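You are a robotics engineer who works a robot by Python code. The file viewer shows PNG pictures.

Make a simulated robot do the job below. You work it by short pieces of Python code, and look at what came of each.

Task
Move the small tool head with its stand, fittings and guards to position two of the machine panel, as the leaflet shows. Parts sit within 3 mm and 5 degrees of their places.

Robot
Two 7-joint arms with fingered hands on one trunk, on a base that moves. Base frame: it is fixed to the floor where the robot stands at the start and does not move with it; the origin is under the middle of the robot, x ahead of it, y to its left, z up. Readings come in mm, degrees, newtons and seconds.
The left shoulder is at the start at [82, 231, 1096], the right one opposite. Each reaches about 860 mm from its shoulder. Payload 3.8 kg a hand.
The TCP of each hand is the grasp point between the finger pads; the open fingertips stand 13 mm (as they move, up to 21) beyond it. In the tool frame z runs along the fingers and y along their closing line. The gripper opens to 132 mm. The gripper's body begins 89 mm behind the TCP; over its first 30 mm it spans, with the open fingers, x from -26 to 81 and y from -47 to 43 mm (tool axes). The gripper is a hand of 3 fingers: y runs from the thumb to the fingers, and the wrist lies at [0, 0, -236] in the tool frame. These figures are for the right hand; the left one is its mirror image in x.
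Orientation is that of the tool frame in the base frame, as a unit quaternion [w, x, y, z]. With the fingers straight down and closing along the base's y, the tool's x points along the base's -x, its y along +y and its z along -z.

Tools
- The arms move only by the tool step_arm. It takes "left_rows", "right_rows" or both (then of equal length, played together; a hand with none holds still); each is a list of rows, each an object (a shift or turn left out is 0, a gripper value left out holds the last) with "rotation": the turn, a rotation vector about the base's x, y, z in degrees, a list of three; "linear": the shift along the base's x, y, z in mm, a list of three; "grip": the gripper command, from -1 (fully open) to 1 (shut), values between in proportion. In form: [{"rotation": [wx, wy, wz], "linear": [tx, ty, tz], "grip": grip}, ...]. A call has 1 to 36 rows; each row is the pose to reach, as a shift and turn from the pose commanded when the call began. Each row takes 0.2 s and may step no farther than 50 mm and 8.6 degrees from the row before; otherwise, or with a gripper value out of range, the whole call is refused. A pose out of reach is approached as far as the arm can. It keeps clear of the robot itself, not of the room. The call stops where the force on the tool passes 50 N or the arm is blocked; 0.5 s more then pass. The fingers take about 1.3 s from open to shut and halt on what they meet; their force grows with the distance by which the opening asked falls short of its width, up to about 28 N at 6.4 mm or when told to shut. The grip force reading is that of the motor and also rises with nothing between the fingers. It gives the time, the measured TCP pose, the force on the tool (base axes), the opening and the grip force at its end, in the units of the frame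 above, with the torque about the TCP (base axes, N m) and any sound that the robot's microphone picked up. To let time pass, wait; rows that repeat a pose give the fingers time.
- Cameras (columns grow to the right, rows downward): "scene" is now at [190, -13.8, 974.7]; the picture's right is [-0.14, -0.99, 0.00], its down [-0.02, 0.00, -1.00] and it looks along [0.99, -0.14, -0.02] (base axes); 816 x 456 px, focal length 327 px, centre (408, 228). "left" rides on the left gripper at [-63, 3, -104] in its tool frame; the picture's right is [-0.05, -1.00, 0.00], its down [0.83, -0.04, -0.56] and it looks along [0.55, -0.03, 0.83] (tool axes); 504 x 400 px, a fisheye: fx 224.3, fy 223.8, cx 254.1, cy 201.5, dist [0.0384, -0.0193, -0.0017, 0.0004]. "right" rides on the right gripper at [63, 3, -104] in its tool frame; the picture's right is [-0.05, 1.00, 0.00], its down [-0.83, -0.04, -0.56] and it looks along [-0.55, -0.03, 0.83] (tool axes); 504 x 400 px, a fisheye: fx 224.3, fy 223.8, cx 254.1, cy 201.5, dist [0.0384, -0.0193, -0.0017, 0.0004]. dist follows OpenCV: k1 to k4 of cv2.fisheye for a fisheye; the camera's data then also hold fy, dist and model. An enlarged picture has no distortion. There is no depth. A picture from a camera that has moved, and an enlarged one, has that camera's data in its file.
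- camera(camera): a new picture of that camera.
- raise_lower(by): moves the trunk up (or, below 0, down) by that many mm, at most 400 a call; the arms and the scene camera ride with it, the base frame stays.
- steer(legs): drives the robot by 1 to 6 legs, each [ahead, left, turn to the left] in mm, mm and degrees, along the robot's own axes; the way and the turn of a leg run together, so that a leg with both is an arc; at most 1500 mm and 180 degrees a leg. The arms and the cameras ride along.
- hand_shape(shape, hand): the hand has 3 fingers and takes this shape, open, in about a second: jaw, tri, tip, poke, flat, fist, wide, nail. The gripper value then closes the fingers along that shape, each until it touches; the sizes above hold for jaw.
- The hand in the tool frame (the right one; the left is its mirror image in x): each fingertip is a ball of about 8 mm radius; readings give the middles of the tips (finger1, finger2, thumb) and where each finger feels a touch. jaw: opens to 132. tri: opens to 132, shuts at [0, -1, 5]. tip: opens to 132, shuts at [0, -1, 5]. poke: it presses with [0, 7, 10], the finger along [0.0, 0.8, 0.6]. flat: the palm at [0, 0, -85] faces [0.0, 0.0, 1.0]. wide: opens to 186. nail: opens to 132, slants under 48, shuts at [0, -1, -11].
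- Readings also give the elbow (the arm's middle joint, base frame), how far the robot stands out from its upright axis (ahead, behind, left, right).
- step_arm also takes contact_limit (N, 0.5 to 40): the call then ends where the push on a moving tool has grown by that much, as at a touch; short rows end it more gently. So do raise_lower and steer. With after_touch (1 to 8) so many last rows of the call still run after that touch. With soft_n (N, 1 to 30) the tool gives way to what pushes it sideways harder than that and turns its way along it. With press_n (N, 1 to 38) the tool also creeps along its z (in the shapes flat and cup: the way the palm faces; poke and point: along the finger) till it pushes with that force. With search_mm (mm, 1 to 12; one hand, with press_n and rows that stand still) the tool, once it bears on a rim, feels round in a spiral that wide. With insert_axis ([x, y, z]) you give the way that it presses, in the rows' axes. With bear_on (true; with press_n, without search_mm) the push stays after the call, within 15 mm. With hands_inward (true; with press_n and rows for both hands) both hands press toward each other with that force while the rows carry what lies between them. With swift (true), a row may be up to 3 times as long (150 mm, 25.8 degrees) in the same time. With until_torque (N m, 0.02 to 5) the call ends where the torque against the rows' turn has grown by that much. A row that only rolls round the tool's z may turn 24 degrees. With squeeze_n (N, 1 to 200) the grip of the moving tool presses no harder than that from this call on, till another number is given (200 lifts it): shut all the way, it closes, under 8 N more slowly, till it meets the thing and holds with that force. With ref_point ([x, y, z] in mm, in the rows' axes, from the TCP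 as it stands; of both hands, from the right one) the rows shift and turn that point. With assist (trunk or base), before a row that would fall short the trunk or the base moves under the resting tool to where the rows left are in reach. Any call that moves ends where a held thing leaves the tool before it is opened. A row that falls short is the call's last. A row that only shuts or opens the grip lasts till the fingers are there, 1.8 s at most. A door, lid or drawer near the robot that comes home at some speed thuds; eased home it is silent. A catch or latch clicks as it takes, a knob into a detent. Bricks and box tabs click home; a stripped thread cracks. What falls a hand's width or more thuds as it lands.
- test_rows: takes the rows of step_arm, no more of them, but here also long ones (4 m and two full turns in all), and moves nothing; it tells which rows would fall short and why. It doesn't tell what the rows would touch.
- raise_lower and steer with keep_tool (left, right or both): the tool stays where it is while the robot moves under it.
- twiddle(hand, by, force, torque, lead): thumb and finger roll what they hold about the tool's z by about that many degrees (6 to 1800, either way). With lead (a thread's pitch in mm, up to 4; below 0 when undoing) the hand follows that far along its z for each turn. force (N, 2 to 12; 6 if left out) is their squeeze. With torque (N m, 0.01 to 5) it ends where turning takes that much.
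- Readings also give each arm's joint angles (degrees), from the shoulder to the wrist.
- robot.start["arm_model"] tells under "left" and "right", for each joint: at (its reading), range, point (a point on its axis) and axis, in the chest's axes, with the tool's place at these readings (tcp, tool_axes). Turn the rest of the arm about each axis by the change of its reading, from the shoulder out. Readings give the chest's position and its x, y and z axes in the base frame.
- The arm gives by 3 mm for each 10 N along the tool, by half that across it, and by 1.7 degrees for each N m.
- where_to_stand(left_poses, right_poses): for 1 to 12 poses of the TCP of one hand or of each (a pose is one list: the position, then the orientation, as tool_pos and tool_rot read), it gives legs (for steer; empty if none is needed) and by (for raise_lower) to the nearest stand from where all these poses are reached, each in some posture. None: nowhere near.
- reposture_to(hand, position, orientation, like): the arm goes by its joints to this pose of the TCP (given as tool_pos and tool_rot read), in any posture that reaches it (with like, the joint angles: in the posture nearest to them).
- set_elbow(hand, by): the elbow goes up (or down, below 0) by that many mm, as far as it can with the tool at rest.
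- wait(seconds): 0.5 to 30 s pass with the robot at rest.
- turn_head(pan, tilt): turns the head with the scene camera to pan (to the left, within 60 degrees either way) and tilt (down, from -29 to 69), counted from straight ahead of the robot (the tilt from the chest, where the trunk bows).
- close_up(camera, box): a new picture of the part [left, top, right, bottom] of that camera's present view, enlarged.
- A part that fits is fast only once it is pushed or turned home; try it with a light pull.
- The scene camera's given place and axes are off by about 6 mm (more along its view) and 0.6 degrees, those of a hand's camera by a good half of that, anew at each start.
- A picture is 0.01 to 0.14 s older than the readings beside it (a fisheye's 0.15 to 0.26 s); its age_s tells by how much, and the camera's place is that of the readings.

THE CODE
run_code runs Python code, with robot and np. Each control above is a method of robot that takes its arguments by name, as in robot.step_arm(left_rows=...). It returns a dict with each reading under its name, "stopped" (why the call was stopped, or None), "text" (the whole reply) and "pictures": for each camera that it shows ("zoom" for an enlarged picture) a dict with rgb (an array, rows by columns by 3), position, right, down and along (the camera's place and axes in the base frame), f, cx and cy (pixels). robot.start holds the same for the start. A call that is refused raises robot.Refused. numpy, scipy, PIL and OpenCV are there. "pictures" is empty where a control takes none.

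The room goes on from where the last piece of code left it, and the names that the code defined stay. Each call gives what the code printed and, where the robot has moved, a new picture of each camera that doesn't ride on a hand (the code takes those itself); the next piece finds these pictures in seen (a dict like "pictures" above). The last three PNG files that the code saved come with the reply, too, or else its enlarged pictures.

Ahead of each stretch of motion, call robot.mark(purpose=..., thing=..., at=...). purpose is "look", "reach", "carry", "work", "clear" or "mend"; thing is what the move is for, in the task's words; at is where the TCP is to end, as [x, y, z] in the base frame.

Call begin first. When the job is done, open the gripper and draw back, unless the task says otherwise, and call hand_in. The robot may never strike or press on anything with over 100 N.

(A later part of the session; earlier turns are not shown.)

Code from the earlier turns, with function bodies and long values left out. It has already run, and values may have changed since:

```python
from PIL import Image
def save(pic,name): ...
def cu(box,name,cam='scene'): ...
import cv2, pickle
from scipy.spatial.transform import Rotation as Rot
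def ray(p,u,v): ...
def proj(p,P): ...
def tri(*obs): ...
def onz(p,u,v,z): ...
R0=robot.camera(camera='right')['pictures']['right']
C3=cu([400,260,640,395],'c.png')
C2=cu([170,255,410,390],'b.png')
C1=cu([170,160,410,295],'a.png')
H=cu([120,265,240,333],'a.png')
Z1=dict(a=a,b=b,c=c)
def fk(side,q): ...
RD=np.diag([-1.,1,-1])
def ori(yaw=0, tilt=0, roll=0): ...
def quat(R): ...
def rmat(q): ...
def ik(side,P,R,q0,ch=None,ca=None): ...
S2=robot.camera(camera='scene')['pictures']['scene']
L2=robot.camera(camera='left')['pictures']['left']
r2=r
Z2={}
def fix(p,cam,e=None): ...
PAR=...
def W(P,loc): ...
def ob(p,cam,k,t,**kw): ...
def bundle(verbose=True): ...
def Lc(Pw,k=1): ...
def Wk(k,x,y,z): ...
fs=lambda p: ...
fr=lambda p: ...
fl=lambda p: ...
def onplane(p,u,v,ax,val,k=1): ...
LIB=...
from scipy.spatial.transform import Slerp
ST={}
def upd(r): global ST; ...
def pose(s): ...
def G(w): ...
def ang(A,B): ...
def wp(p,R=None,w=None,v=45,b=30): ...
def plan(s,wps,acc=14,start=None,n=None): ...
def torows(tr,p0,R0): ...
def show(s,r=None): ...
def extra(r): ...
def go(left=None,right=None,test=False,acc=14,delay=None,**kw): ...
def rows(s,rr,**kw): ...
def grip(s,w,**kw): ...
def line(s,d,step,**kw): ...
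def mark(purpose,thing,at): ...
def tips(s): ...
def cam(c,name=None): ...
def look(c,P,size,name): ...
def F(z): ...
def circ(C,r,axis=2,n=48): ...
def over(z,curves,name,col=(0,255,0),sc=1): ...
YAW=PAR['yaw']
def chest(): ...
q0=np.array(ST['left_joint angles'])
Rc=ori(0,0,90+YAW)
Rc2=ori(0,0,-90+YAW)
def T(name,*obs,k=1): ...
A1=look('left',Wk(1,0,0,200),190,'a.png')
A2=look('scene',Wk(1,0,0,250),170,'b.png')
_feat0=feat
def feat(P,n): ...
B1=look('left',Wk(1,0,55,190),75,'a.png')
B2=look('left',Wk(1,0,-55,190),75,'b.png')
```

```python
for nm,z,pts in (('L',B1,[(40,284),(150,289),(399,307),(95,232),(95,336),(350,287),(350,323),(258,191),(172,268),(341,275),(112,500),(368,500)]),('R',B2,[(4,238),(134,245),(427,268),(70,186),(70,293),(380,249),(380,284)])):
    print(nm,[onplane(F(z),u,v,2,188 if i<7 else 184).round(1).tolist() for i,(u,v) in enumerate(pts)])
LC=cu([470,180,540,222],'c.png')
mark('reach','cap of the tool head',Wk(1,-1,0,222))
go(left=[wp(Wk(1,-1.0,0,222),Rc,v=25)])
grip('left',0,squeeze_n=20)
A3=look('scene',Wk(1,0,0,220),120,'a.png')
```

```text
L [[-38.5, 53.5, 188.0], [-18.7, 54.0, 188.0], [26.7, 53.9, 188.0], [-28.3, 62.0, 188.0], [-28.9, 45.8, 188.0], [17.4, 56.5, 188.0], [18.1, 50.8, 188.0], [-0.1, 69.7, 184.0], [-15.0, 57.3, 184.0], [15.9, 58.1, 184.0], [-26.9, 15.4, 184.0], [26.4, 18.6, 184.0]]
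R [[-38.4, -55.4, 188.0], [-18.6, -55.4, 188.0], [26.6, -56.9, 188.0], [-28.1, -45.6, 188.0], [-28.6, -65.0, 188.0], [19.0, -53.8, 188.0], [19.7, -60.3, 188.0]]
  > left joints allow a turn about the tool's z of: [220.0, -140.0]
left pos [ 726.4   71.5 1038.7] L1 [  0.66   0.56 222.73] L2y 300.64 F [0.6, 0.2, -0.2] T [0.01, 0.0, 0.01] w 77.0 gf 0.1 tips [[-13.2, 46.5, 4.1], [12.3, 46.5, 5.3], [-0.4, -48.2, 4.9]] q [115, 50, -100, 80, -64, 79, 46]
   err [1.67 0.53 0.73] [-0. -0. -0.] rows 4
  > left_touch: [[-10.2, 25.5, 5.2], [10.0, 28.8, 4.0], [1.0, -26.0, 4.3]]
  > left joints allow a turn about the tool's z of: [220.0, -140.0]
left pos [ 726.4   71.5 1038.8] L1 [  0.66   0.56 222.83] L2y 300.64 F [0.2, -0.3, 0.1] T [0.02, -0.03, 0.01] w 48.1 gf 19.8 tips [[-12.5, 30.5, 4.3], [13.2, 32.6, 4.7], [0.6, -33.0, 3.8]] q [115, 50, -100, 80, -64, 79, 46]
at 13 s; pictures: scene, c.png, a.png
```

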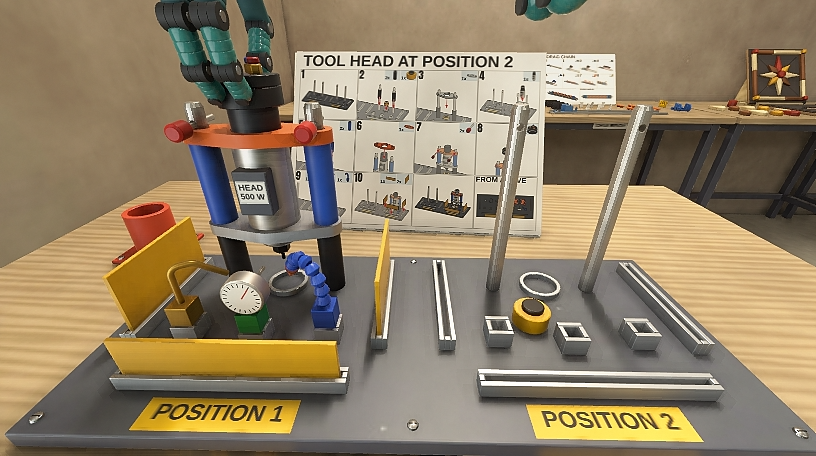

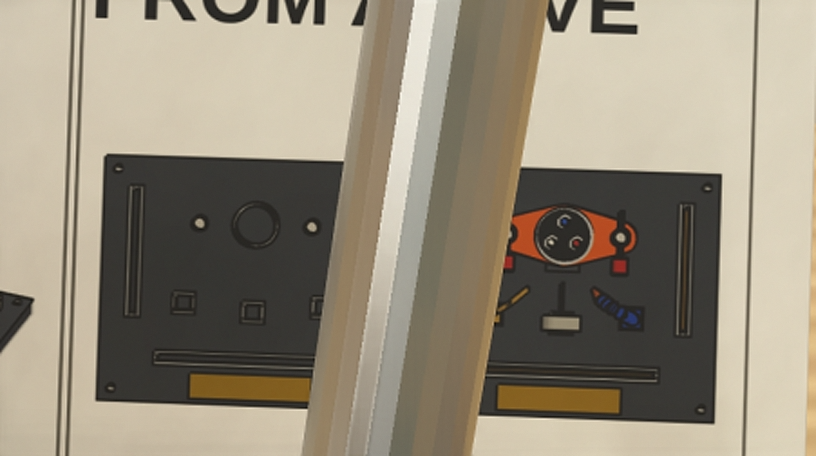

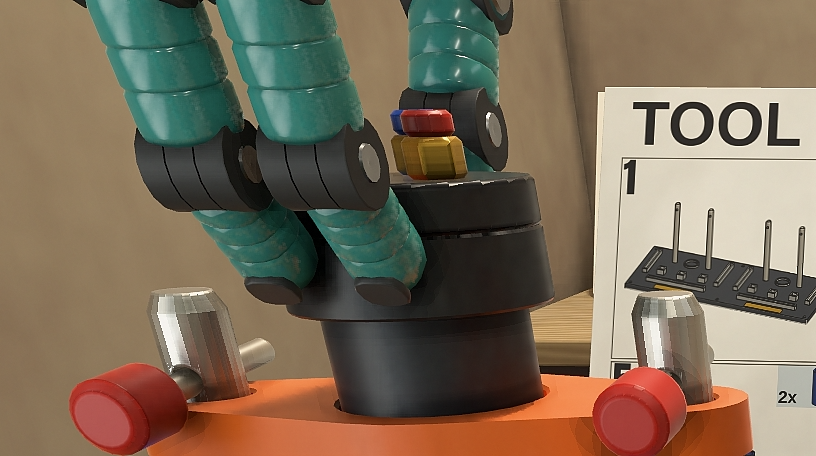

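```python
e=onplane(fs(C2),800,402,2,0);print('edge',e,onplane(fs(C2),800,439,0,e[0]))
e=onplane(fs(C3),400,367,2,0);print('edge',e,onplane(fs(C3),400,403,0,e[0]))
CAPg=pose('left'); CAPL=Lc(CAPg[0],1)
mark('carry','cap of the tool head',(600,400,820))
p=pose('left')[0]
go(left=[wp(p+[0,0,20],v=8,b=0),wp(p+[0,0,55],v=30,b=25),wp((640,290,1070),b=90),wp((600,400,930),b=70),wp((600,400,836))])
A4=look('scene',Wk(1,0,0,200),120,'a.png')
cam('left','b.png');
```

```text
edge [-180.26 -137.19    0.  ] [-180.26 -137.24  -11.93]
edge [-182.41 -263.24    0.  ] [-182.41 -263.36  -12.07]
  > left_touch: [[-10.1, 24.4, 4.8], [10.0, 27.3, 3.9], [0.4, -26.5, 3.6]]
  > left joints allow a turn about the tool's z of: [190.0, -160.0]
left pos [597.5 399.1 838.3] L1 [-133.67  325.97   22.33] L2y 626.05 F [-0.9, -0.7, -0.2] T [-0.01, -0.02, -0.01] w 47.3 gf 19.3 tips [[-12.5, 30.5, 4.3], [12.2, 32.0, 4.5], [0.6, -32.0, 3.2]] q [94, 90, -117, 98, -78, 52, 19]
   err [-2.5 -0.9  2.3] [ 0.49 -0.   -0.  ] rows 18
at 17 s; pictures: scene, a.png, b.png
```

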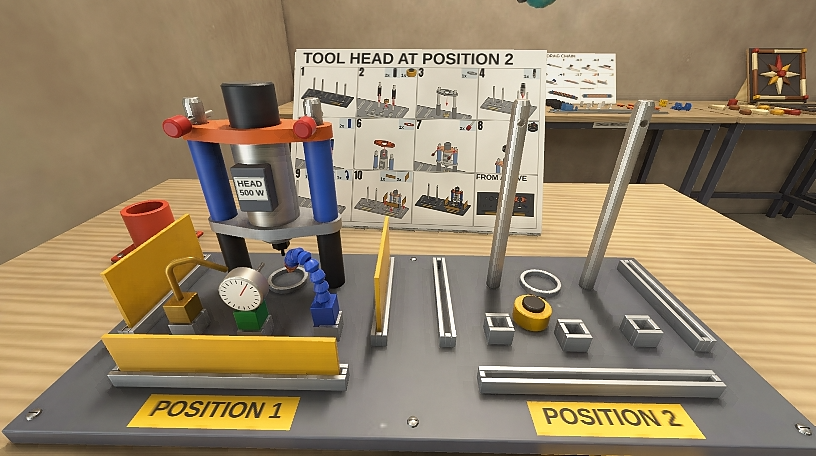

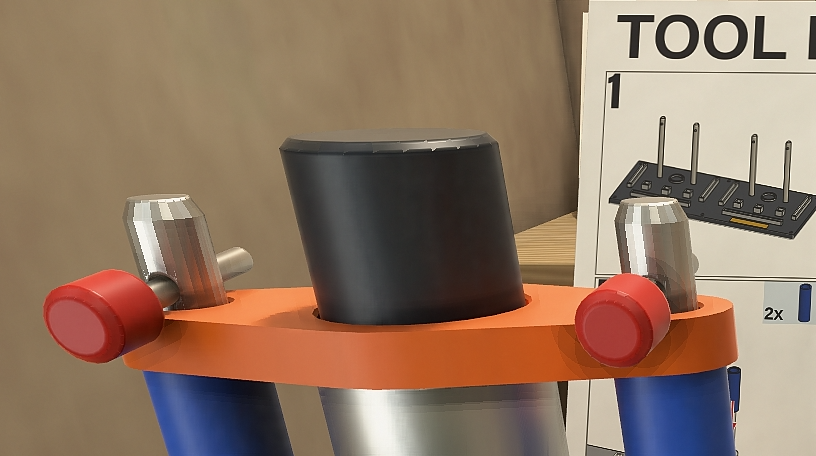

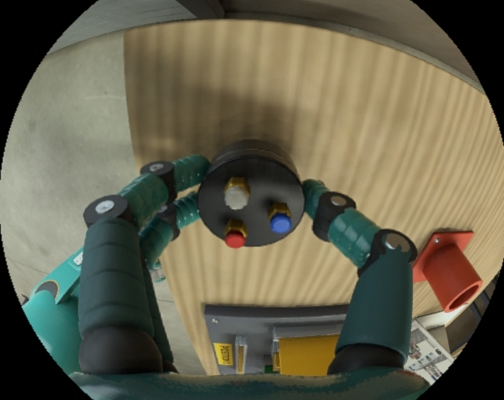

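```python
CAPpic=look('left',pose('left')[0],90,'a.png')
r=line('left',[0,0,-18],2.5,contact_limit=3)
print(r['time'],r['chest position'])
```

```text
> left_touch: [[-10.3, 24.8, 4.9], [10.1, 27.3, 3.2], [1.7, -25.2, 3.1]]
  > left joints allow a turn about the tool's z of: [190.0, -160.0]
left pos [597.9 399.6 819.3] L1 [-133.28  326.47    3.33] L2y 626.55 F [0.0, 0.5, -1.5] T [0.02, 0.0, -0.01] w 47.3 gf 20.2 tips [[-12.5, 30.5, 4.3], [12.2, 32.0, 4.5], [0.6, -32.0, 3.2]] q [91, 88, -117, 96, -79, 49, 19]
18.9 [186.6, -72.0, 1175.8]
at 19 s; pictures: scene, a.png
```

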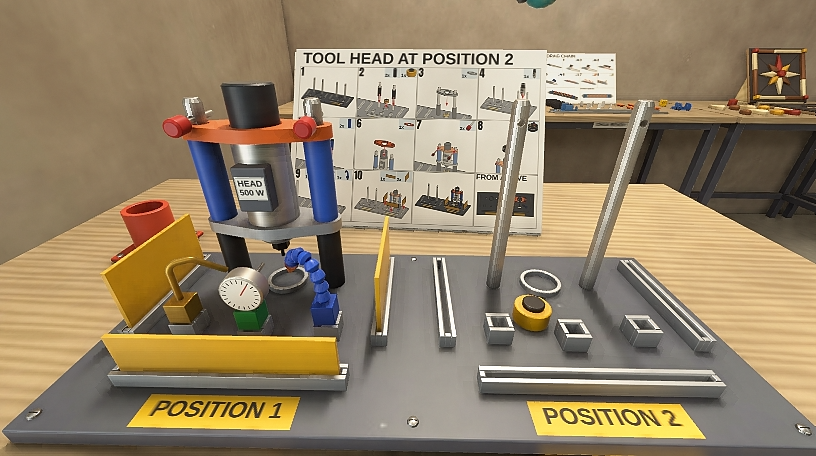

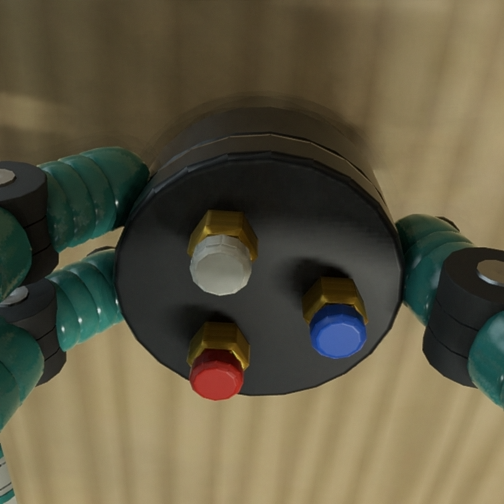

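```python
CAPpic2=look('left',pose('left')[0],90,'a.png')
L4=cam('left','b.png')
Hh=look('left',(830,301,830),160,'c.png')
print(proj(F(CAPpic),CAPg[0]*0+[597.5,399.1,838.3]),proj(F(CAPpic2),pose('left')[0]))
```

```text
[256.78 256.61] [255.33 257.41]
at 19 s; pictures: a.png, b.png, c.png
```

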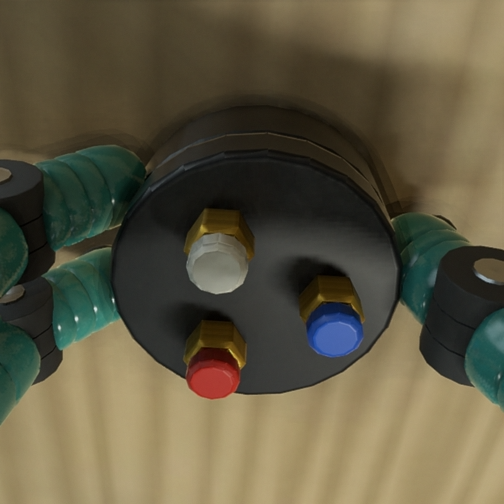

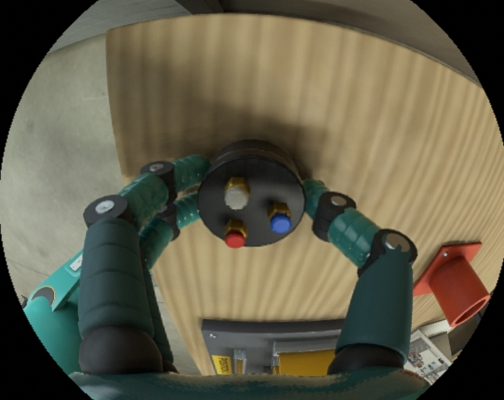

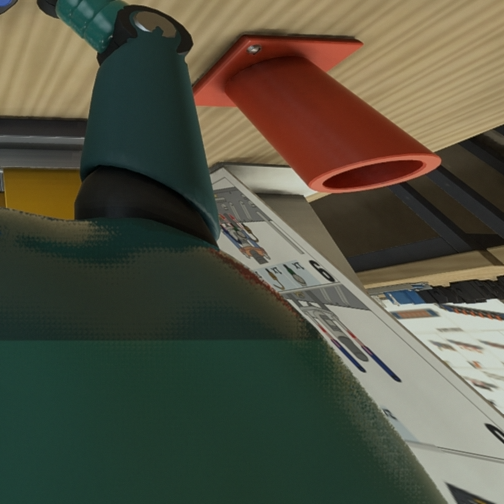

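```python
print(T('holder corner top',(F(Hh),243,36),(fs(Z1['p1']),35,193),(fs(H),154,422),(fs(Z2['p1']),75,106)))
print(T('holder corner bottom',(fs(Z1['p1']),35,199),(fs(H),153,436),(F(Hh),245,33)))
HOLD=T('holder top',(F(Hh),374,173),(fs(Z1['p1']),130,60),(fs(H),422,139),(fs(S2),145,208));print(HOLD)
print(T('table corner',(fl(L4),107,31),(fr(R0),494,197),(fl(L2),100,88)))
for uv in [(295,155),(550,130),(326,149),(520,128)]:
    o,d=ray(fs(H),*uv);v=HOLD-o;print(np.linalg.norm(np.cross(v,d)))
```

```text
holder corner top [ 57.66 270.2  -11.22] [2.8, 0.9, 0.2, 1.8]
[787.88 340.16 804.75]
holder corner bottom [ 58.71 271.35 -14.86] [0.5, 0.2, 0.6]
[788.94 341.28 801.11]
holder top [100.52 230.83  49.26] [0.9, 0.5, 0.4, 0.4]
[830.08 300.08 865.23]
table corner [-219.85  420.65  -25.94] [4.3, 4.6, 6.3]
[512.91 495.2  790.03]
27.375757729027338
28.482099423690677
20.893812042048573
21.62753831454085
at 19 s; pictures: none, as the robot has not moved
```

```python
p,R=pose('left')
for nm,uv in dict(white=(217,268),red=(212,376),blue=(334,332)).items():
    print(nm,onz(F(CAPpic2),*uv,p[2]+242.7-222.8)-p)
r=line('left',[0,0,-8],1.2,contact_limit=2.5)
```

```text
white [-6.29 10.   19.9 ]
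red [ -7.2  -13.49  19.9 ]
blue [13.94 -2.29 19.9 ]
  > left_touch: [[-9.3, 24.5, 5.4], [10.0, 26.6, 4.1], [1.7, -25.7, 2.9]]
  > left joints allow a turn about the tool's z of: [190.0, -160.0]
  > stopped in row 4 (left hand): the force on the tool changed by as much as was asked; the commanded pose now lies on the row's line, as far along as the tool got
  STOPPED stopped in row 4 (left hand): the force on the tool changed by as much as was asked; the commanded pose now lies on the row's line, as far along as the tool got
left pos [598.  400.  818.3] L1 [-133.19  326.88    2.33] L2y 626.95 F [-0.8, 0.0, 1.4] T [0.04, 0.04, -0.01] w 47.2 gf 19.8 tips [[-12.1, 30.4, 4.9], [12.2, 32.0, 4.5], [0.6, -32.0, 3.2]] q [91, 88, -117, 96, -79, 49, 19]
at 20 s; pictures: scene
```

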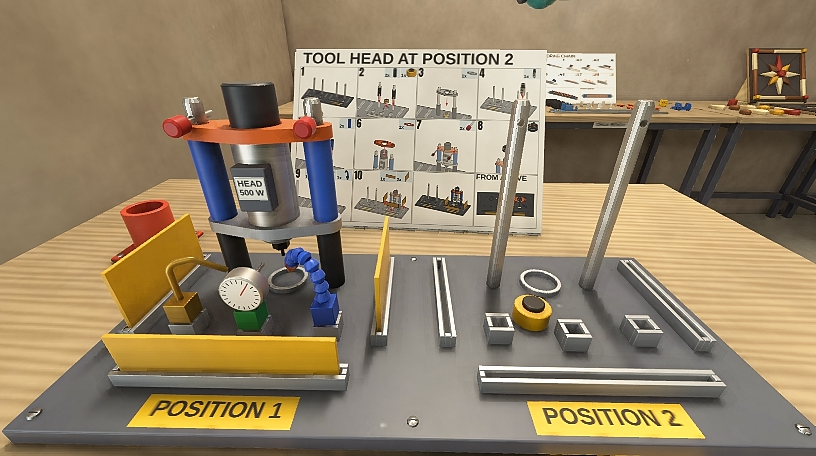

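```python
def ball(z,C,r=8):
    o=F(z)['position'];d=(C-o)/np.linalg.norm(C-o);a=np.cross(d,[0.1,0.2,1]);a/=np.linalg.norm(a);b=np.cross(d,a)
    return np.array([C+r*(np.cos(t)*a+np.sin(t)*b) for t in np.linspace(0,2*np.pi,40)])
def tp(p,R,tt): return [np.array(p)+R@np.array(t) for t in tt]
over(A2,[ball(A2,c) for c in tp([725.7,72.4,1088.8],Rc,[[-13.2,46.5,4.1],[12.3,46.5,5.3],[-0.4,-48.2,4.9]])],'a.png',sc=1.5)
over(A3,[ball(A3,c) for c in tp(*CAPg,[[-12.5,30.5,4.3],[13.2,32.6,4.7],[0.6,-33.0,3.8]])]+[np.array([Wk(1,*q) for q in circ([0,0,zz],28)]) for zz in (202,229)],'b.png',sc=1.5)
CAPpic3=look('left',pose('left')[0],110,'c.png'); p=pose('left')[0]
over(CAPpic3,[ball(CAPpic3,c) for c in tips('left')]+[circ(p+[0,-1.5,zz-222.8],28) for zz in (202,229)]+[p+[0,-1.5,19.9]+np.array(q) for q in [(-6.3,12.4,0),(-6.5,-12,0),(14.1,0.1,0)]],'c.png',sc=2)
```

```text
at 20 s; pictures: a.png, b.png, c.png
```

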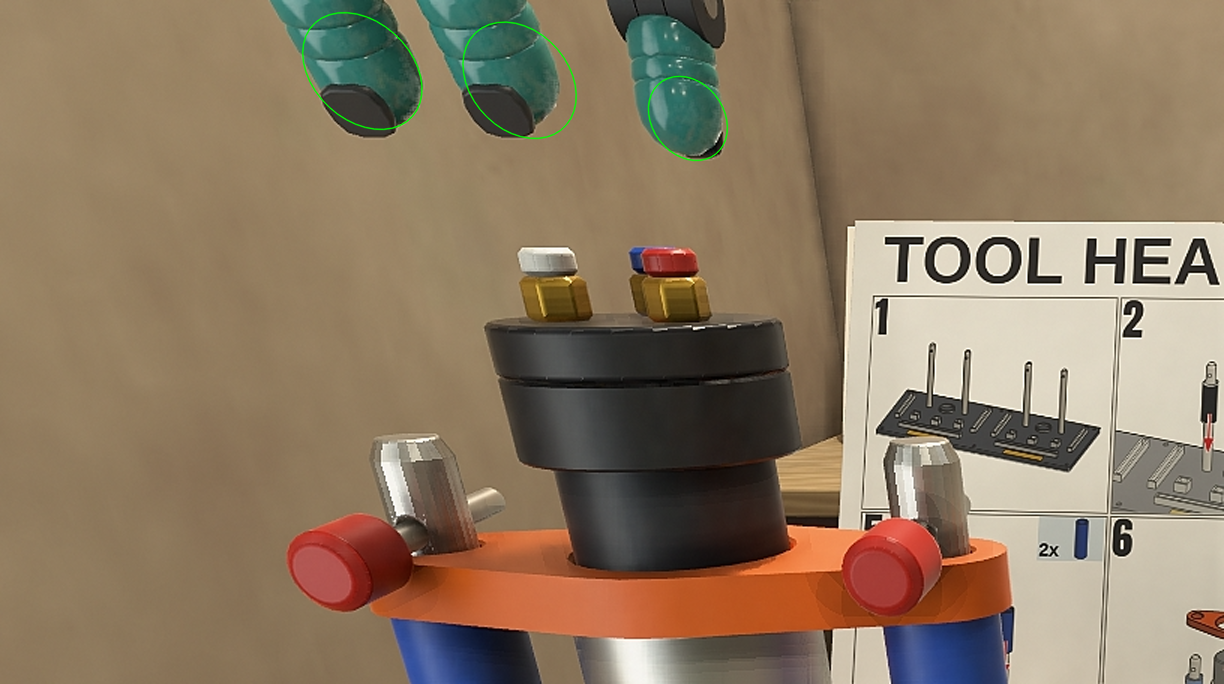

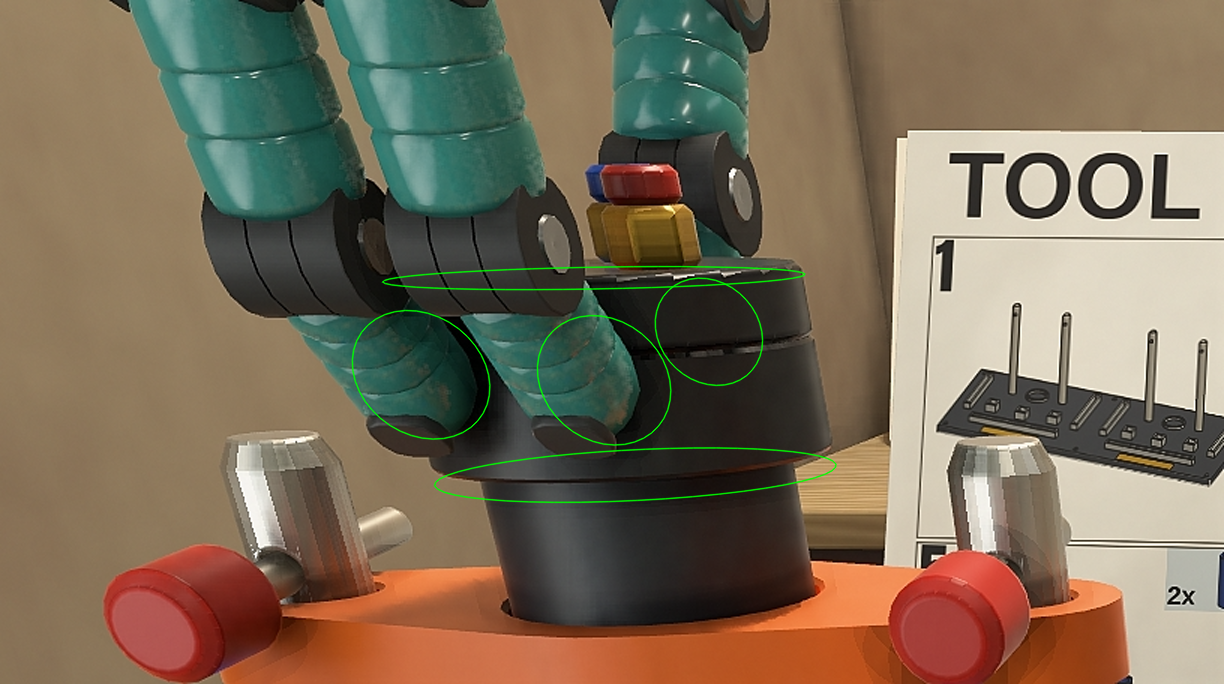

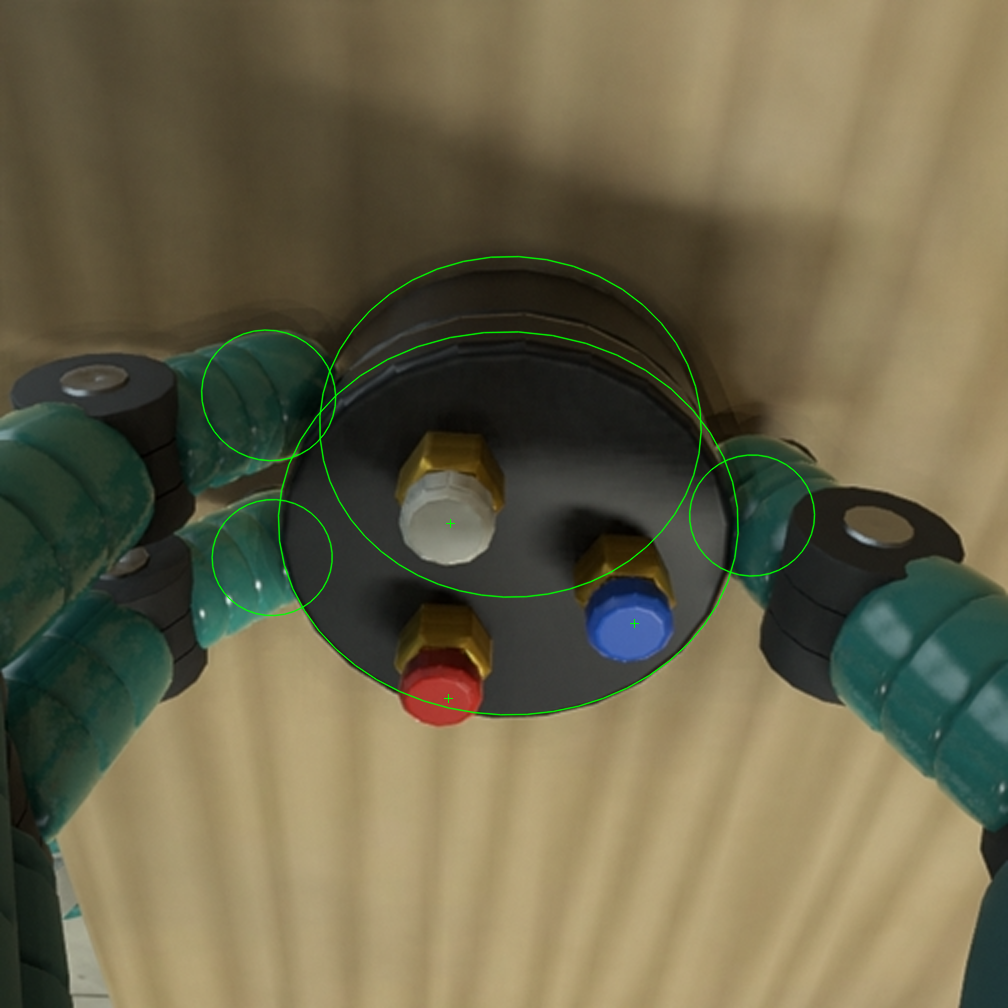

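```python
ZT=800.3
CAPpark=pose('left')
mark('clear','cap of the tool head',CAPpark[0]+[0,0,70])
grip('left',76)
CAPpic4=look('left',pose('left')[0],110,'c.png')
def Rx(a): return Rot.from_euler('x',a,degrees=True).as_matrix()
def Rz(a): return Rot.from_euler('z',a,degrees=True).as_matrix()
def Ry(a): return Rot.from_euler('y',a,degrees=True).as_matrix()
YAW=PAR['yaw']
RpL=Rz(YAW)@Rx(-27)@RD
p=pose('left')[0]
mark('reach','left locking pin',Wk(1,-30,55,187)-5*RpL[:,2])
go(left=[wp(p+[0,0,70],b=35),wp((650,250,1060),Rz(30)@Rx(-18)@RD,b=60),wp(Wk(1,-30,55,187)-95*RpL[:,2],RpL)])
r=upd(robot.hand_shape(shape='tip',hand='left'));extra(r);show('left')
cam('left','a.png');
```

```text
> left joints allow a turn about the tool's z of: [190.0, -160.0]
left pos [598.1 400.1 818. ] L1 [-133.09  326.98    2.03] L2y 627.06 F [0.4, -0.2, -1.1] T [-0.02, -0.04, 0.01] w 74.6 gf 0.0 tips [[-11.8, 45.2, 4.7], [11.3, 45.8, 4.8], [-0.2, -46.3, 4.2]] q [91, 88, -117, 96, -79, 49, 19]
  > left joints allow a turn about the tool's z of: [110.0, -260.0]
left pos [ 696.3  166.8 1089. ] L1 [-31.02  95.34 273.03] L2y 395.42 F [-0.1, 0.0, -0.1] T [0.0, 0.0, 0.01] w 74.7 gf 0.1 tips [[-11.8, 45.2, 4.7], [11.3, 45.8, 4.8], [-0.2, -46.3, 4.2]] q [107, 77, -91, 85, -47, 77, -65]
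   err [-1.07 -2.77  1.38] [ 0.07  0.32 -0.18] rows 17
left pos [ 696.1  167.1 1089. ] L1 [-31.23  95.64 273.03] L2y 395.72 F [0.2, 0.5, -0.3] T [-0.01, 0.01, 0.01] w 131.2 gf 0.1 tips [[-11.5, 74.3, 5.8], [12.0, 72.4, 5.9], [-0.8, -73.8, 4.2]] q [107, 77, -91, 85, -47, 76, -65]
at 26 s; pictures: scene, c.png, a.png
```

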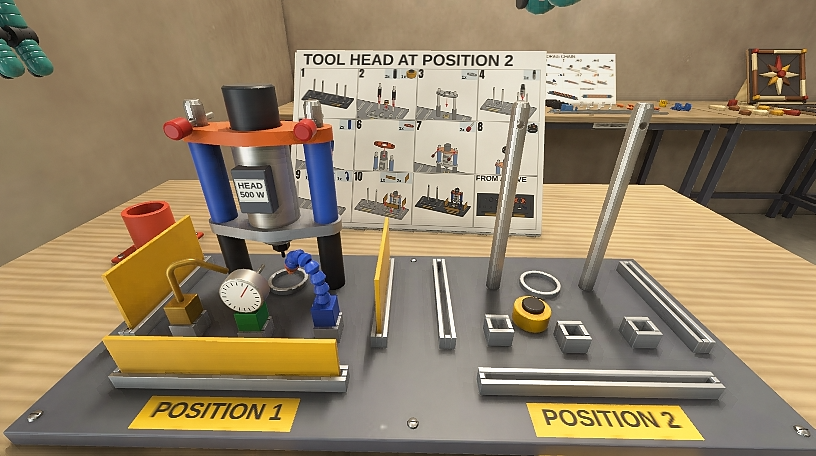

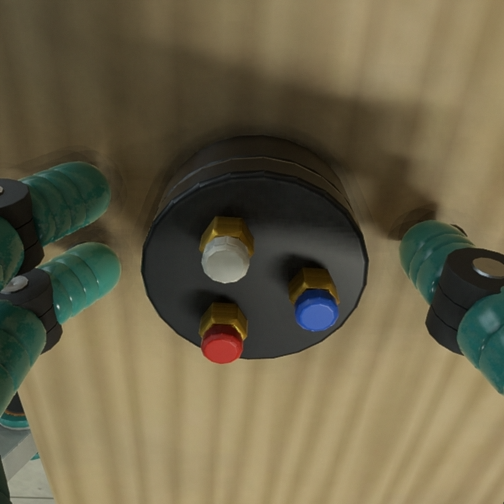

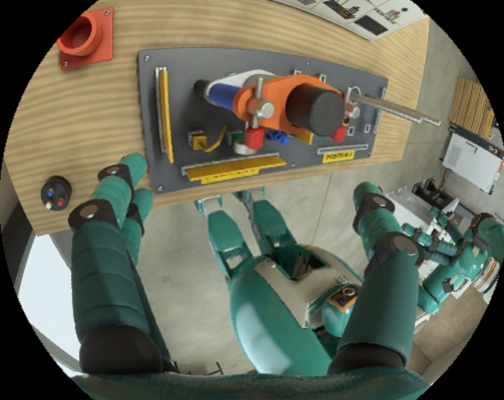

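```python
A5=cu([130,40,400,200],'a.png','left');A5['cam']='left'
go(left=[wp(Wk(1,-30,55,187)-40*RpL[:,2],RpL,30,v=14)])
A6=look('scene',Wk(1,-30,65,205),120,'b.png')
A7=look('left',Wk(1,-20,55,195),120,'c.png')
print([Lc(t) for t in tips('left')])
```

```text
> left joints allow a turn about the tool's z of: [110.0, -260.0]
left pos [ 697.8  147.5 1037.6] L1 [-29.2   76.07 221.63] L2y 376.15 F [-0.2, 0.4, 0.4] T [0.03, -0.01, 0.0] w 58.5 gf 0.1 tips [[-12.3, 32.2, 5.1], [11.9, 31.2, 5.5], [0.1, -44.3, 4.6]] q [104, 75, -94, 90, -48, 68, -64]
   err [ 0.85  2.9  -1.01] [-0.3  -0.24 -0.05] rows 5
[array([-16.8 , 102.34, 202.39]), array([-41.  , 101.29, 202.39]), array([-29.4 ,  34.59, 237.85])]
at 28 s; pictures: scene, a.png, b.png, c.png
```

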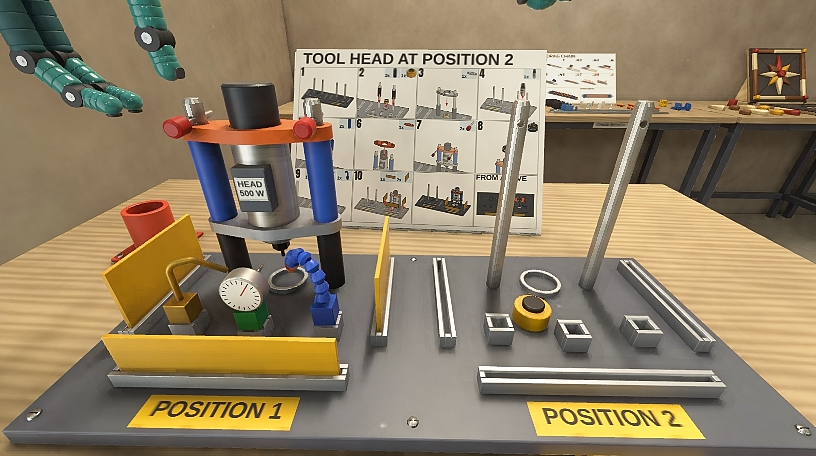

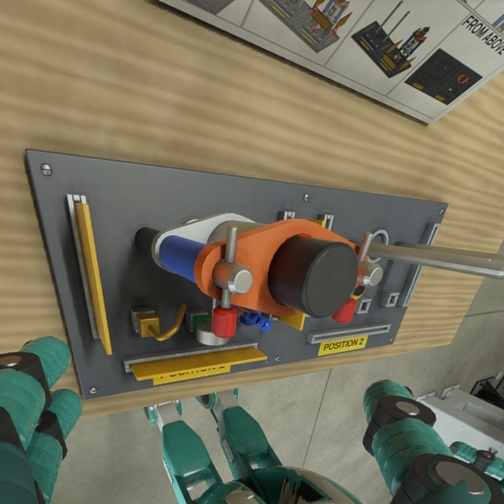

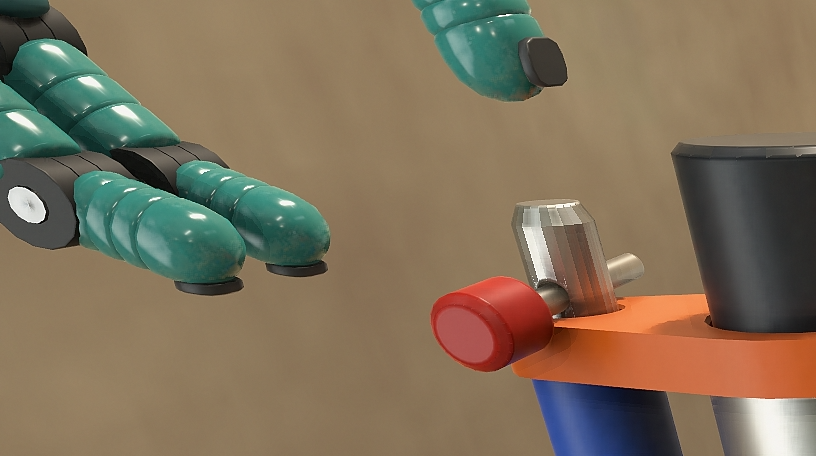

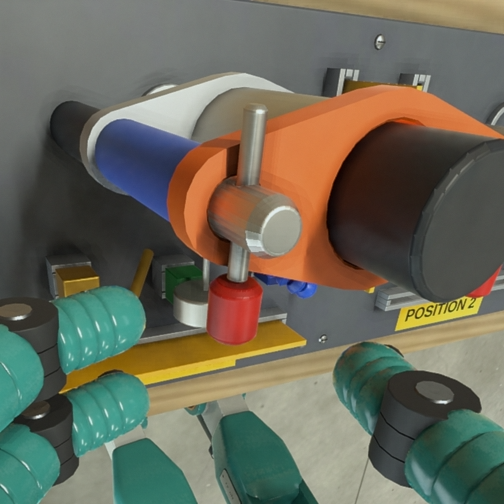

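```python
r=upd(robot.wait(seconds=0.5));show('left')
A6=look('scene',Wk(1,-30,65,215),140,'b.png')
A7=look('left',Wk(1,-20,55,205),120,'c.png')
print([Lc(t) for t in tips('left')])
```

```text
left pos [ 697.8  147.6 1037.6] L1 [-29.2   76.17 221.63] L2y 376.25 F [0.7, -0.5, 0.3] T [-0.01, 0.02, 0.02] w 28.4 gf 0.0 tips [[-12.6, 19.6, 4.6], [12.0, 19.5, 5.2], [0.4, -21.8, 4.1]] q [104, 75, -94, 90, -48, 68, -64]
[array([-16.53,  91.47, 208.61]), array([-41.13,  91.13, 208.02]), array([-29.65,  54.92, 227.98])]
at 29 s; pictures: scene, b.png, c.png
```

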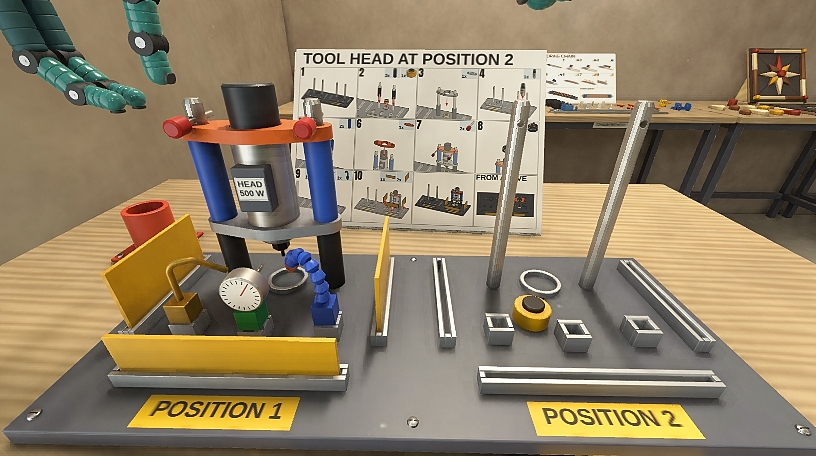

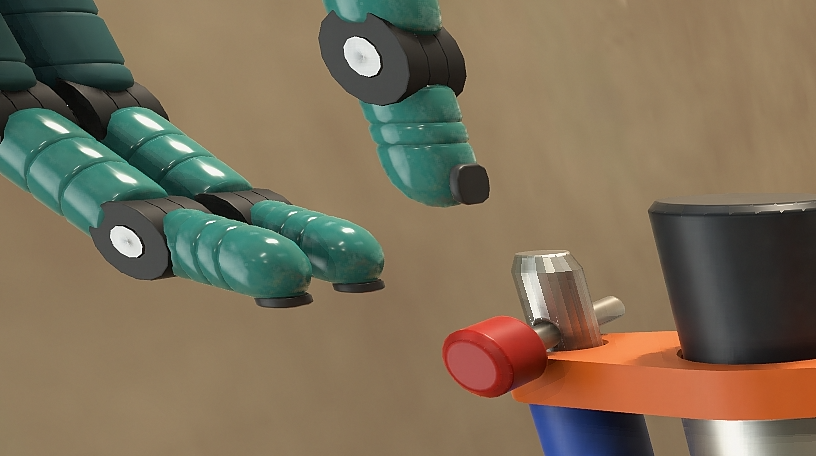

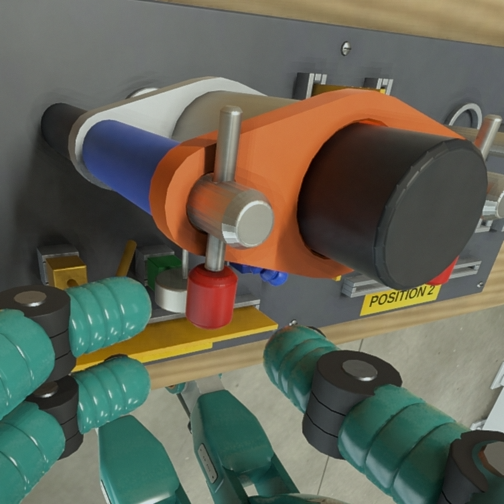

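```python
LIB2=r'''
CMD={}
def sync(s): CMD[s]=pose(s)
def go(left=None,right=None,test=False,acc=14,delay=None,hold=0,trust=0.0,quiet=False,**kw):
    for s in ('left','right'):
        if s not in CMD: sync(s)
    trs={s:plan(s,w,acc,start=CMD[s]) for s,w in (('left',left),('right',right)) if w}
    for s,k in (delay or {}).items(): trs[s]=[(*CMD[s],None)]*k+trs[s]
    N=max(len(t) for t in trs.values())+hold
    for s in trs: trs[s]=trs[s]+[trs[s][-1]]*(N-len(trs[s]))
    if test:
        idx=list(range(N)) if N<=36 else sorted(set(np.linspace(0,N-1,36).round().astype(int)))
        r=robot.test_rows(**{s+'_rows':torows([trs[s][i] for i in idx],*CMD[s]) for s in trs});print(N,'rows:',r['text']);return r
    for i in range(0,N,36):
        r=upd(robot.step_arm(**{s+'_rows':torows(trs[s][i:i+36],*CMD[s]) for s in trs},**kw));extra(r)
        if r.get('stopped') or 'press_n' in kw or 'soft_n' in kw:
            for s in trs: sync(s)
            break
        for s in trs: CMD[s]=trs[s][min(i+35,N-1)][:2]
    for s in trs:
        show(s);e=pose(s)[0]-trs[s][-1][0];print('   err',e,np.degrees(Rot.from_matrix(pose(s)[1]@trs[s][-1][1].T).as_rotvec()),'rows',N)
    return r
def rows(s,rr,**kw):
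    r=upd(robot.step_arm(**{s+'_rows':rr},**kw));extra(r);show(s)
    if r.get('stopped') or 'press_n' in kw or 'soft_n' in kw: sync(s)
    else: CMD[s]=(CMD[s][0]+np.array(rr[-1].get('linear',[0,0,0])),Rot.from_rotvec(np.radians(rr[-1].get('rotation',[0,0,0]))).as_matrix()@CMD[s][1])
    return r
def extra(r):
    known=('left_','right_','time','trunk','robot x','stands','chest','head pan','left joints allow','right joints allow')
    for l in r['text'].split('\n'):
        if not l.startswith(known) or 'touch' in l: print('  >',l)
    if r.get('stopped'): print('  STOPPED')
'''
open('lib2.py','w').write(LIB2);exec(LIB2)
sync('left');sync('right')
ob(A5,'left',0,'screw',BL=(46,169),FL=(93,390),FM=(277,359),BM=(306,197)); ob(A5,'left',1,'top',L=(243,281))
ob(A5,'left',2,'label',FL=(317,356),FR=(366,347),BL=(321,342),BR=(368,334))
ob(A7,'left',1,'top',L=(253,224)); ob(A7,'left',0,'screw',BM=(346,48)); ob(A6,'scene',1,'top',L=(543,254))
bundle();print(Wk(1,0,0,0),Wk(2,0,0,0))
for nm,obs in dict(face=[(F(A6),473,366),(F(A7),209,322),(F(B1),40,284)],tip=[(F(A6),619,306),(F(A7),231,109),(F(B1),399,307)],rear=[(F(A7),213,273),(F(B1),150,289)]).items(): T(nm,*obs)
YAW=PAR['yaw']
RpL=Rz(YAW)@Ry(-7)@RD
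gp=Wk(1,-28.5,55.6,189.3)-5*RpL[:,2]
go(left=[wp(gp+[0,0,22],RpL,28,v=20)],hold=1)
print([Lc(t) for t in tips('left')])
A8=look('scene',Wk(1,-30,55,200),100,'b.png')
A9=look('left',Wk(1,-20,55,195),100,'c.png')
```

```text
{'x0': (722.16, 0.32), 'y0': (-78.82, 0.28), 'z0': (815.66, 0.54), 'yaw': (-0.97, 0.04), 'D': (300.02, 0.13), 'fx0': (-141.94, 0.24), 'fx1': (-127.59, 0.25), 'fl': (96.27, 0.14), 'hr': (13.84, 0.19), 'sx0': (-95.4, 0.24), 'sx1': (36.36, 0.38), 'sy': (118.07, 0.12), 'sw': (7.6, 0.1), 'ax': (-79.4, 0.21), 'ay': (68.19, 0.09), 'bx': (-86.68, 0.25), 'hs': (11.31, 0.05), 'hk': (17.96, 0.18), 'lx0': (-174.72, 0.24), 'lx1': (-148.77, 0.21), 'ly': (60.13, 0.08), 'cy': (55.05, 0.06), 'hc': (207.06, 0.19), 'hh': (188.41, 0.21), 'scx': (-167.4, 0.29), 'scx2': (51.71, 0.36), 'scy': (286.71, 0.29), 'hg': (6.31, 0.48), 'white_x': (-6.4, 0.44), 'white_y': (12.35, 0.24), 'white_z': (242.9, 0.24), 'red_x': (-6.51, 0.47), 'red_y': (-12.0, 0.21), 'red_z': (242.86, 0.23), 'blue_x': (14.06, 0.49), 'blue_y': (0.14, 0.26), 'blue_z': (242.78, 0.28)}
{'scene': array([-1.17, -3.97,  5.31,  0.02,  0.13, -0.22]), 'left': array([-0.35, -1.14,  3.61,  0.13,  0.34, -0.43]), 'right': array([-2.08, -1.13, -1.28, -0.7 , -0.06,  0.07])}
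rms 0.9199842770443091
left [ 353.   96. 1434.] (2, 'label', 'FR') [-4.71 -0.71]
scene [ 401.  -73. 1058.] (1, 'front', 'FR') [-3.94 -0.85]
right [ 288. -121. 1089.] (0, 'screw', 'FM') [0.95 3.03]
left [ 724.  137. 1194.] (1, 'pt', 'white') [0.39 2.97]
[724.69  71.17 815.66] [ 719.63 -228.81  815.66]
face [-39.11  53.87 186.61] [0.1, 0.2, 0.3]
tip [ 25.79  54.27 190.25] [0.2, 0.7, 0.6]
rear [-19.44  54.92 189.46] [1.0, 1.0]
left pos [ 696.3  128.  1032.2] L1 [-29.34  56.34 216.54] L2y 356.37 F [0.3, 0.3, -0.7] T [-0.01, 0.03, 0.02] w 28.3 gf 0.0 tips [[-11.6, 22.3, 4.7], [12.4, 21.7, 5.7], [0.4, -21.8, 4.1]] q [117, 65, -102, 100, -73, 72, -37]
   err [-0.22  0.75  0.28] [0.28 0.   0.07] rows 11
[array([-17.28,  78.67, 213.4 ]), array([-40.98,  78.07, 209.48]), array([-29.22,  34.57, 212.32])]
at 31 s; pictures: scene, b.png, c.png
```

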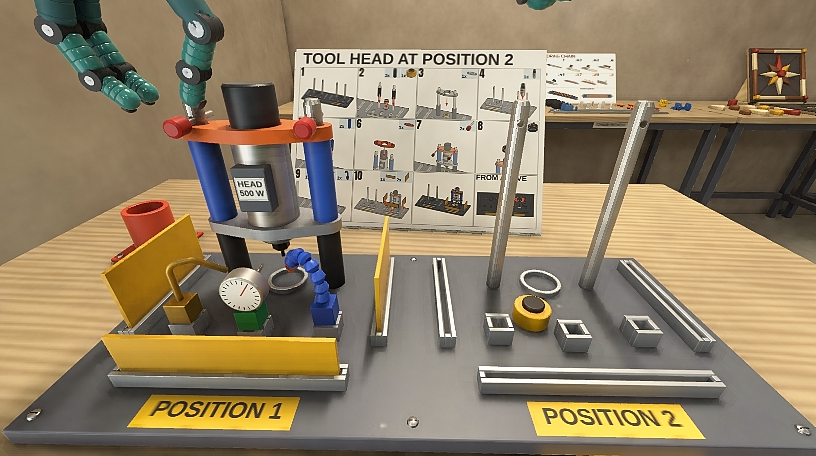

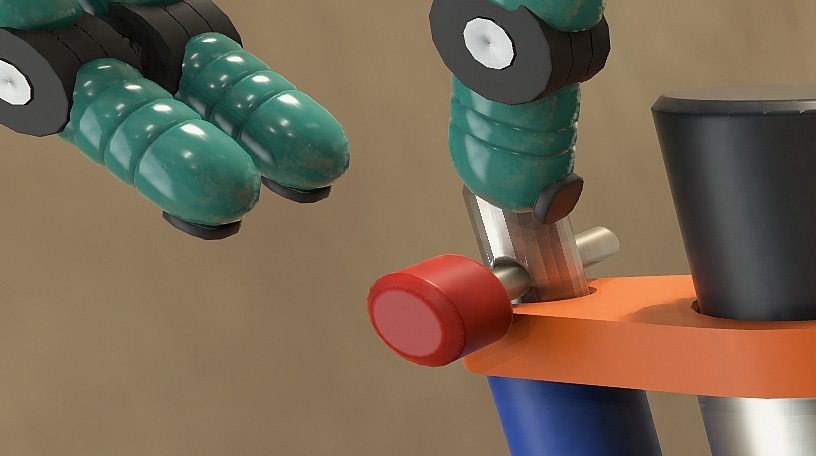

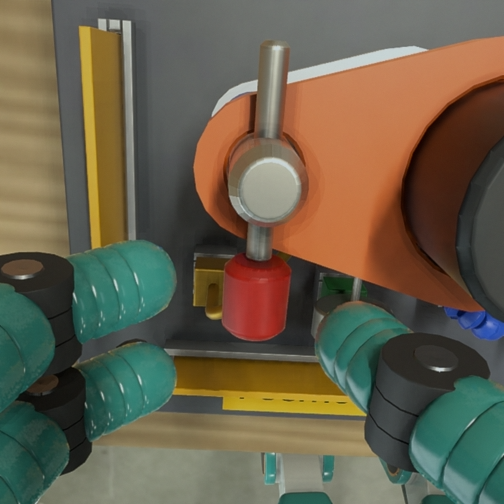

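```python
ob(A9,'left',1,'top',L=(268,187)); ob(A9,'left',1,'railL',BR=(132,20),BL=(98,19))
bundle(False)
for nm,obs in dict(face=[(F(A8),408,322),(F(A9),254,329),(F(B1),40,284)],tip=[(F(A8),610,241),(F(A9),275,46),(F(B1),399,307)],rear=[(F(A9),257,260),(F(B1),150,289)]).items(): T(nm,*obs)
gp=Wk(1,-29,55.3,189.3)-5*RpL[:,2]
go(left=[wp(gp,RpL,v=4)],contact_limit=4)
print([Lc(t) for t in tips('left')])
grip('left',0,squeeze_n=12)
print([Lc(t) for t in tips('left')])
A10=look('scene',Wk(1,-30,55,195),80,'b.png')
A11=look('left',Wk(1,-10,55,188),90,'c.png')
```

```text
{'x0': (722.24, 0.27), 'y0': (-79.21, 0.27), 'z0': (815.36, 0.49), 'yaw': (-0.96, 0.04), 'D': (300.03, 0.13), 'fx0': (-141.91, 0.23), 'fx1': (-127.57, 0.24), 'fl': (96.28, 0.14), 'hr': (13.72, 0.19), 'sx0': (-95.33, 0.23), 'sx1': (36.66, 0.28), 'sy': (118.15, 0.12), 'sw': (7.6, 0.1), 'ax': (-79.39, 0.21), 'ay': (68.19, 0.09), 'bx': (-86.67, 0.25), 'hs': (11.31, 0.05), 'hk': (17.9, 0.18), 'lx0': (-174.7, 0.23), 'lx1': (-148.78, 0.2), 'ly': (60.12, 0.08), 'cy': (55.03, 0.06), 'hc': (206.99, 0.19), 'hh': (188.35, 0.21), 'scx': (-167.4, 0.29), 'scx2': (51.49, 0.36), 'scy': (286.67, 0.29), 'hg': (6.21, 0.48), 'white_x': (-6.48, 0.44), 'white_y': (12.31, 0.23), 'white_z': (242.84, 0.24), 'red_x': (-6.59, 0.46), 'red_y': (-12.03, 0.21), 'red_z': (242.8, 0.23), 'blue_x': (13.91, 0.48), 'blue_y': (0.1, 0.26), 'blue_z': (242.73, 0.27)}
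{'scene': array([-0.78, -3.73,  5.54,  0.01,  0.13, -0.22]), 'left': array([-0.53, -0.83,  4.61,  0.21,  0.39, -0.4 ]), 'right': array([-2.44, -1.11, -0.96, -0.69, -0.06,  0.07])}
rms 0.9796427817469093
face [-38.53  53.9  186.44] [0.6, 0.7, 0.4]
tip [ 25.31  54.05 190.13] [0.1, 1.0, 1.0]
rear [-18.37  54.42 192.39] [0.1, 0.1]
  > stopped in row 6 (left hand): the force on the tool changed by as much as was asked; the commanded pose now lies on the row's line, as far along as the tool got
  STOPPED
left pos [ 696.5  124.6 1012.6] L1 [-29.16  53.33 197.24] L2y 353.36 F [-0.3, 0.0, 0.6] T [0.0, -0.02, 0.01] w 29.0 gf 0.1 tips [[-11.6, 22.3, 4.7], [12.4, 21.7, 5.7], [0.4, -21.8, 4.1]] q [117, 64, -104, 100, -74, 69, -36]
   err [ 0.41 -1.98  2.98] [ 0.18  0.   -0.06] rows 6
[array([-17.05,  75.63, 194.05]), array([-40.75,  75.06, 190.14]), array([-29.08,  31.54, 193.05])]
  > left_touch: [[-7.3, 4.5, 8.5], [8.7, 7.0, 7.3], [0.2, -6.3, 6.9]]
left pos [ 697.   125.3 1013.6] L1 [-28.67  54.04 198.24] L2y 354.07 F [-0.1, -0.9, 1.2] T [-0.02, -0.02, -0.03] w 9.1 gf 4.8 tips [[-11.8, 8.5, 4.2], [12.1, 11.9, 3.7], [0.7, -12.4, 2.7]] q [117, 64, -104, 100, -74, 69, -36]
[array([-16.44,  62.53, 195.53]), array([-40.22,  65.96, 193.13]), array([-29.05,  41.64, 195.43])]
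at 35 s; pictures: scene, b.png, c.png
```

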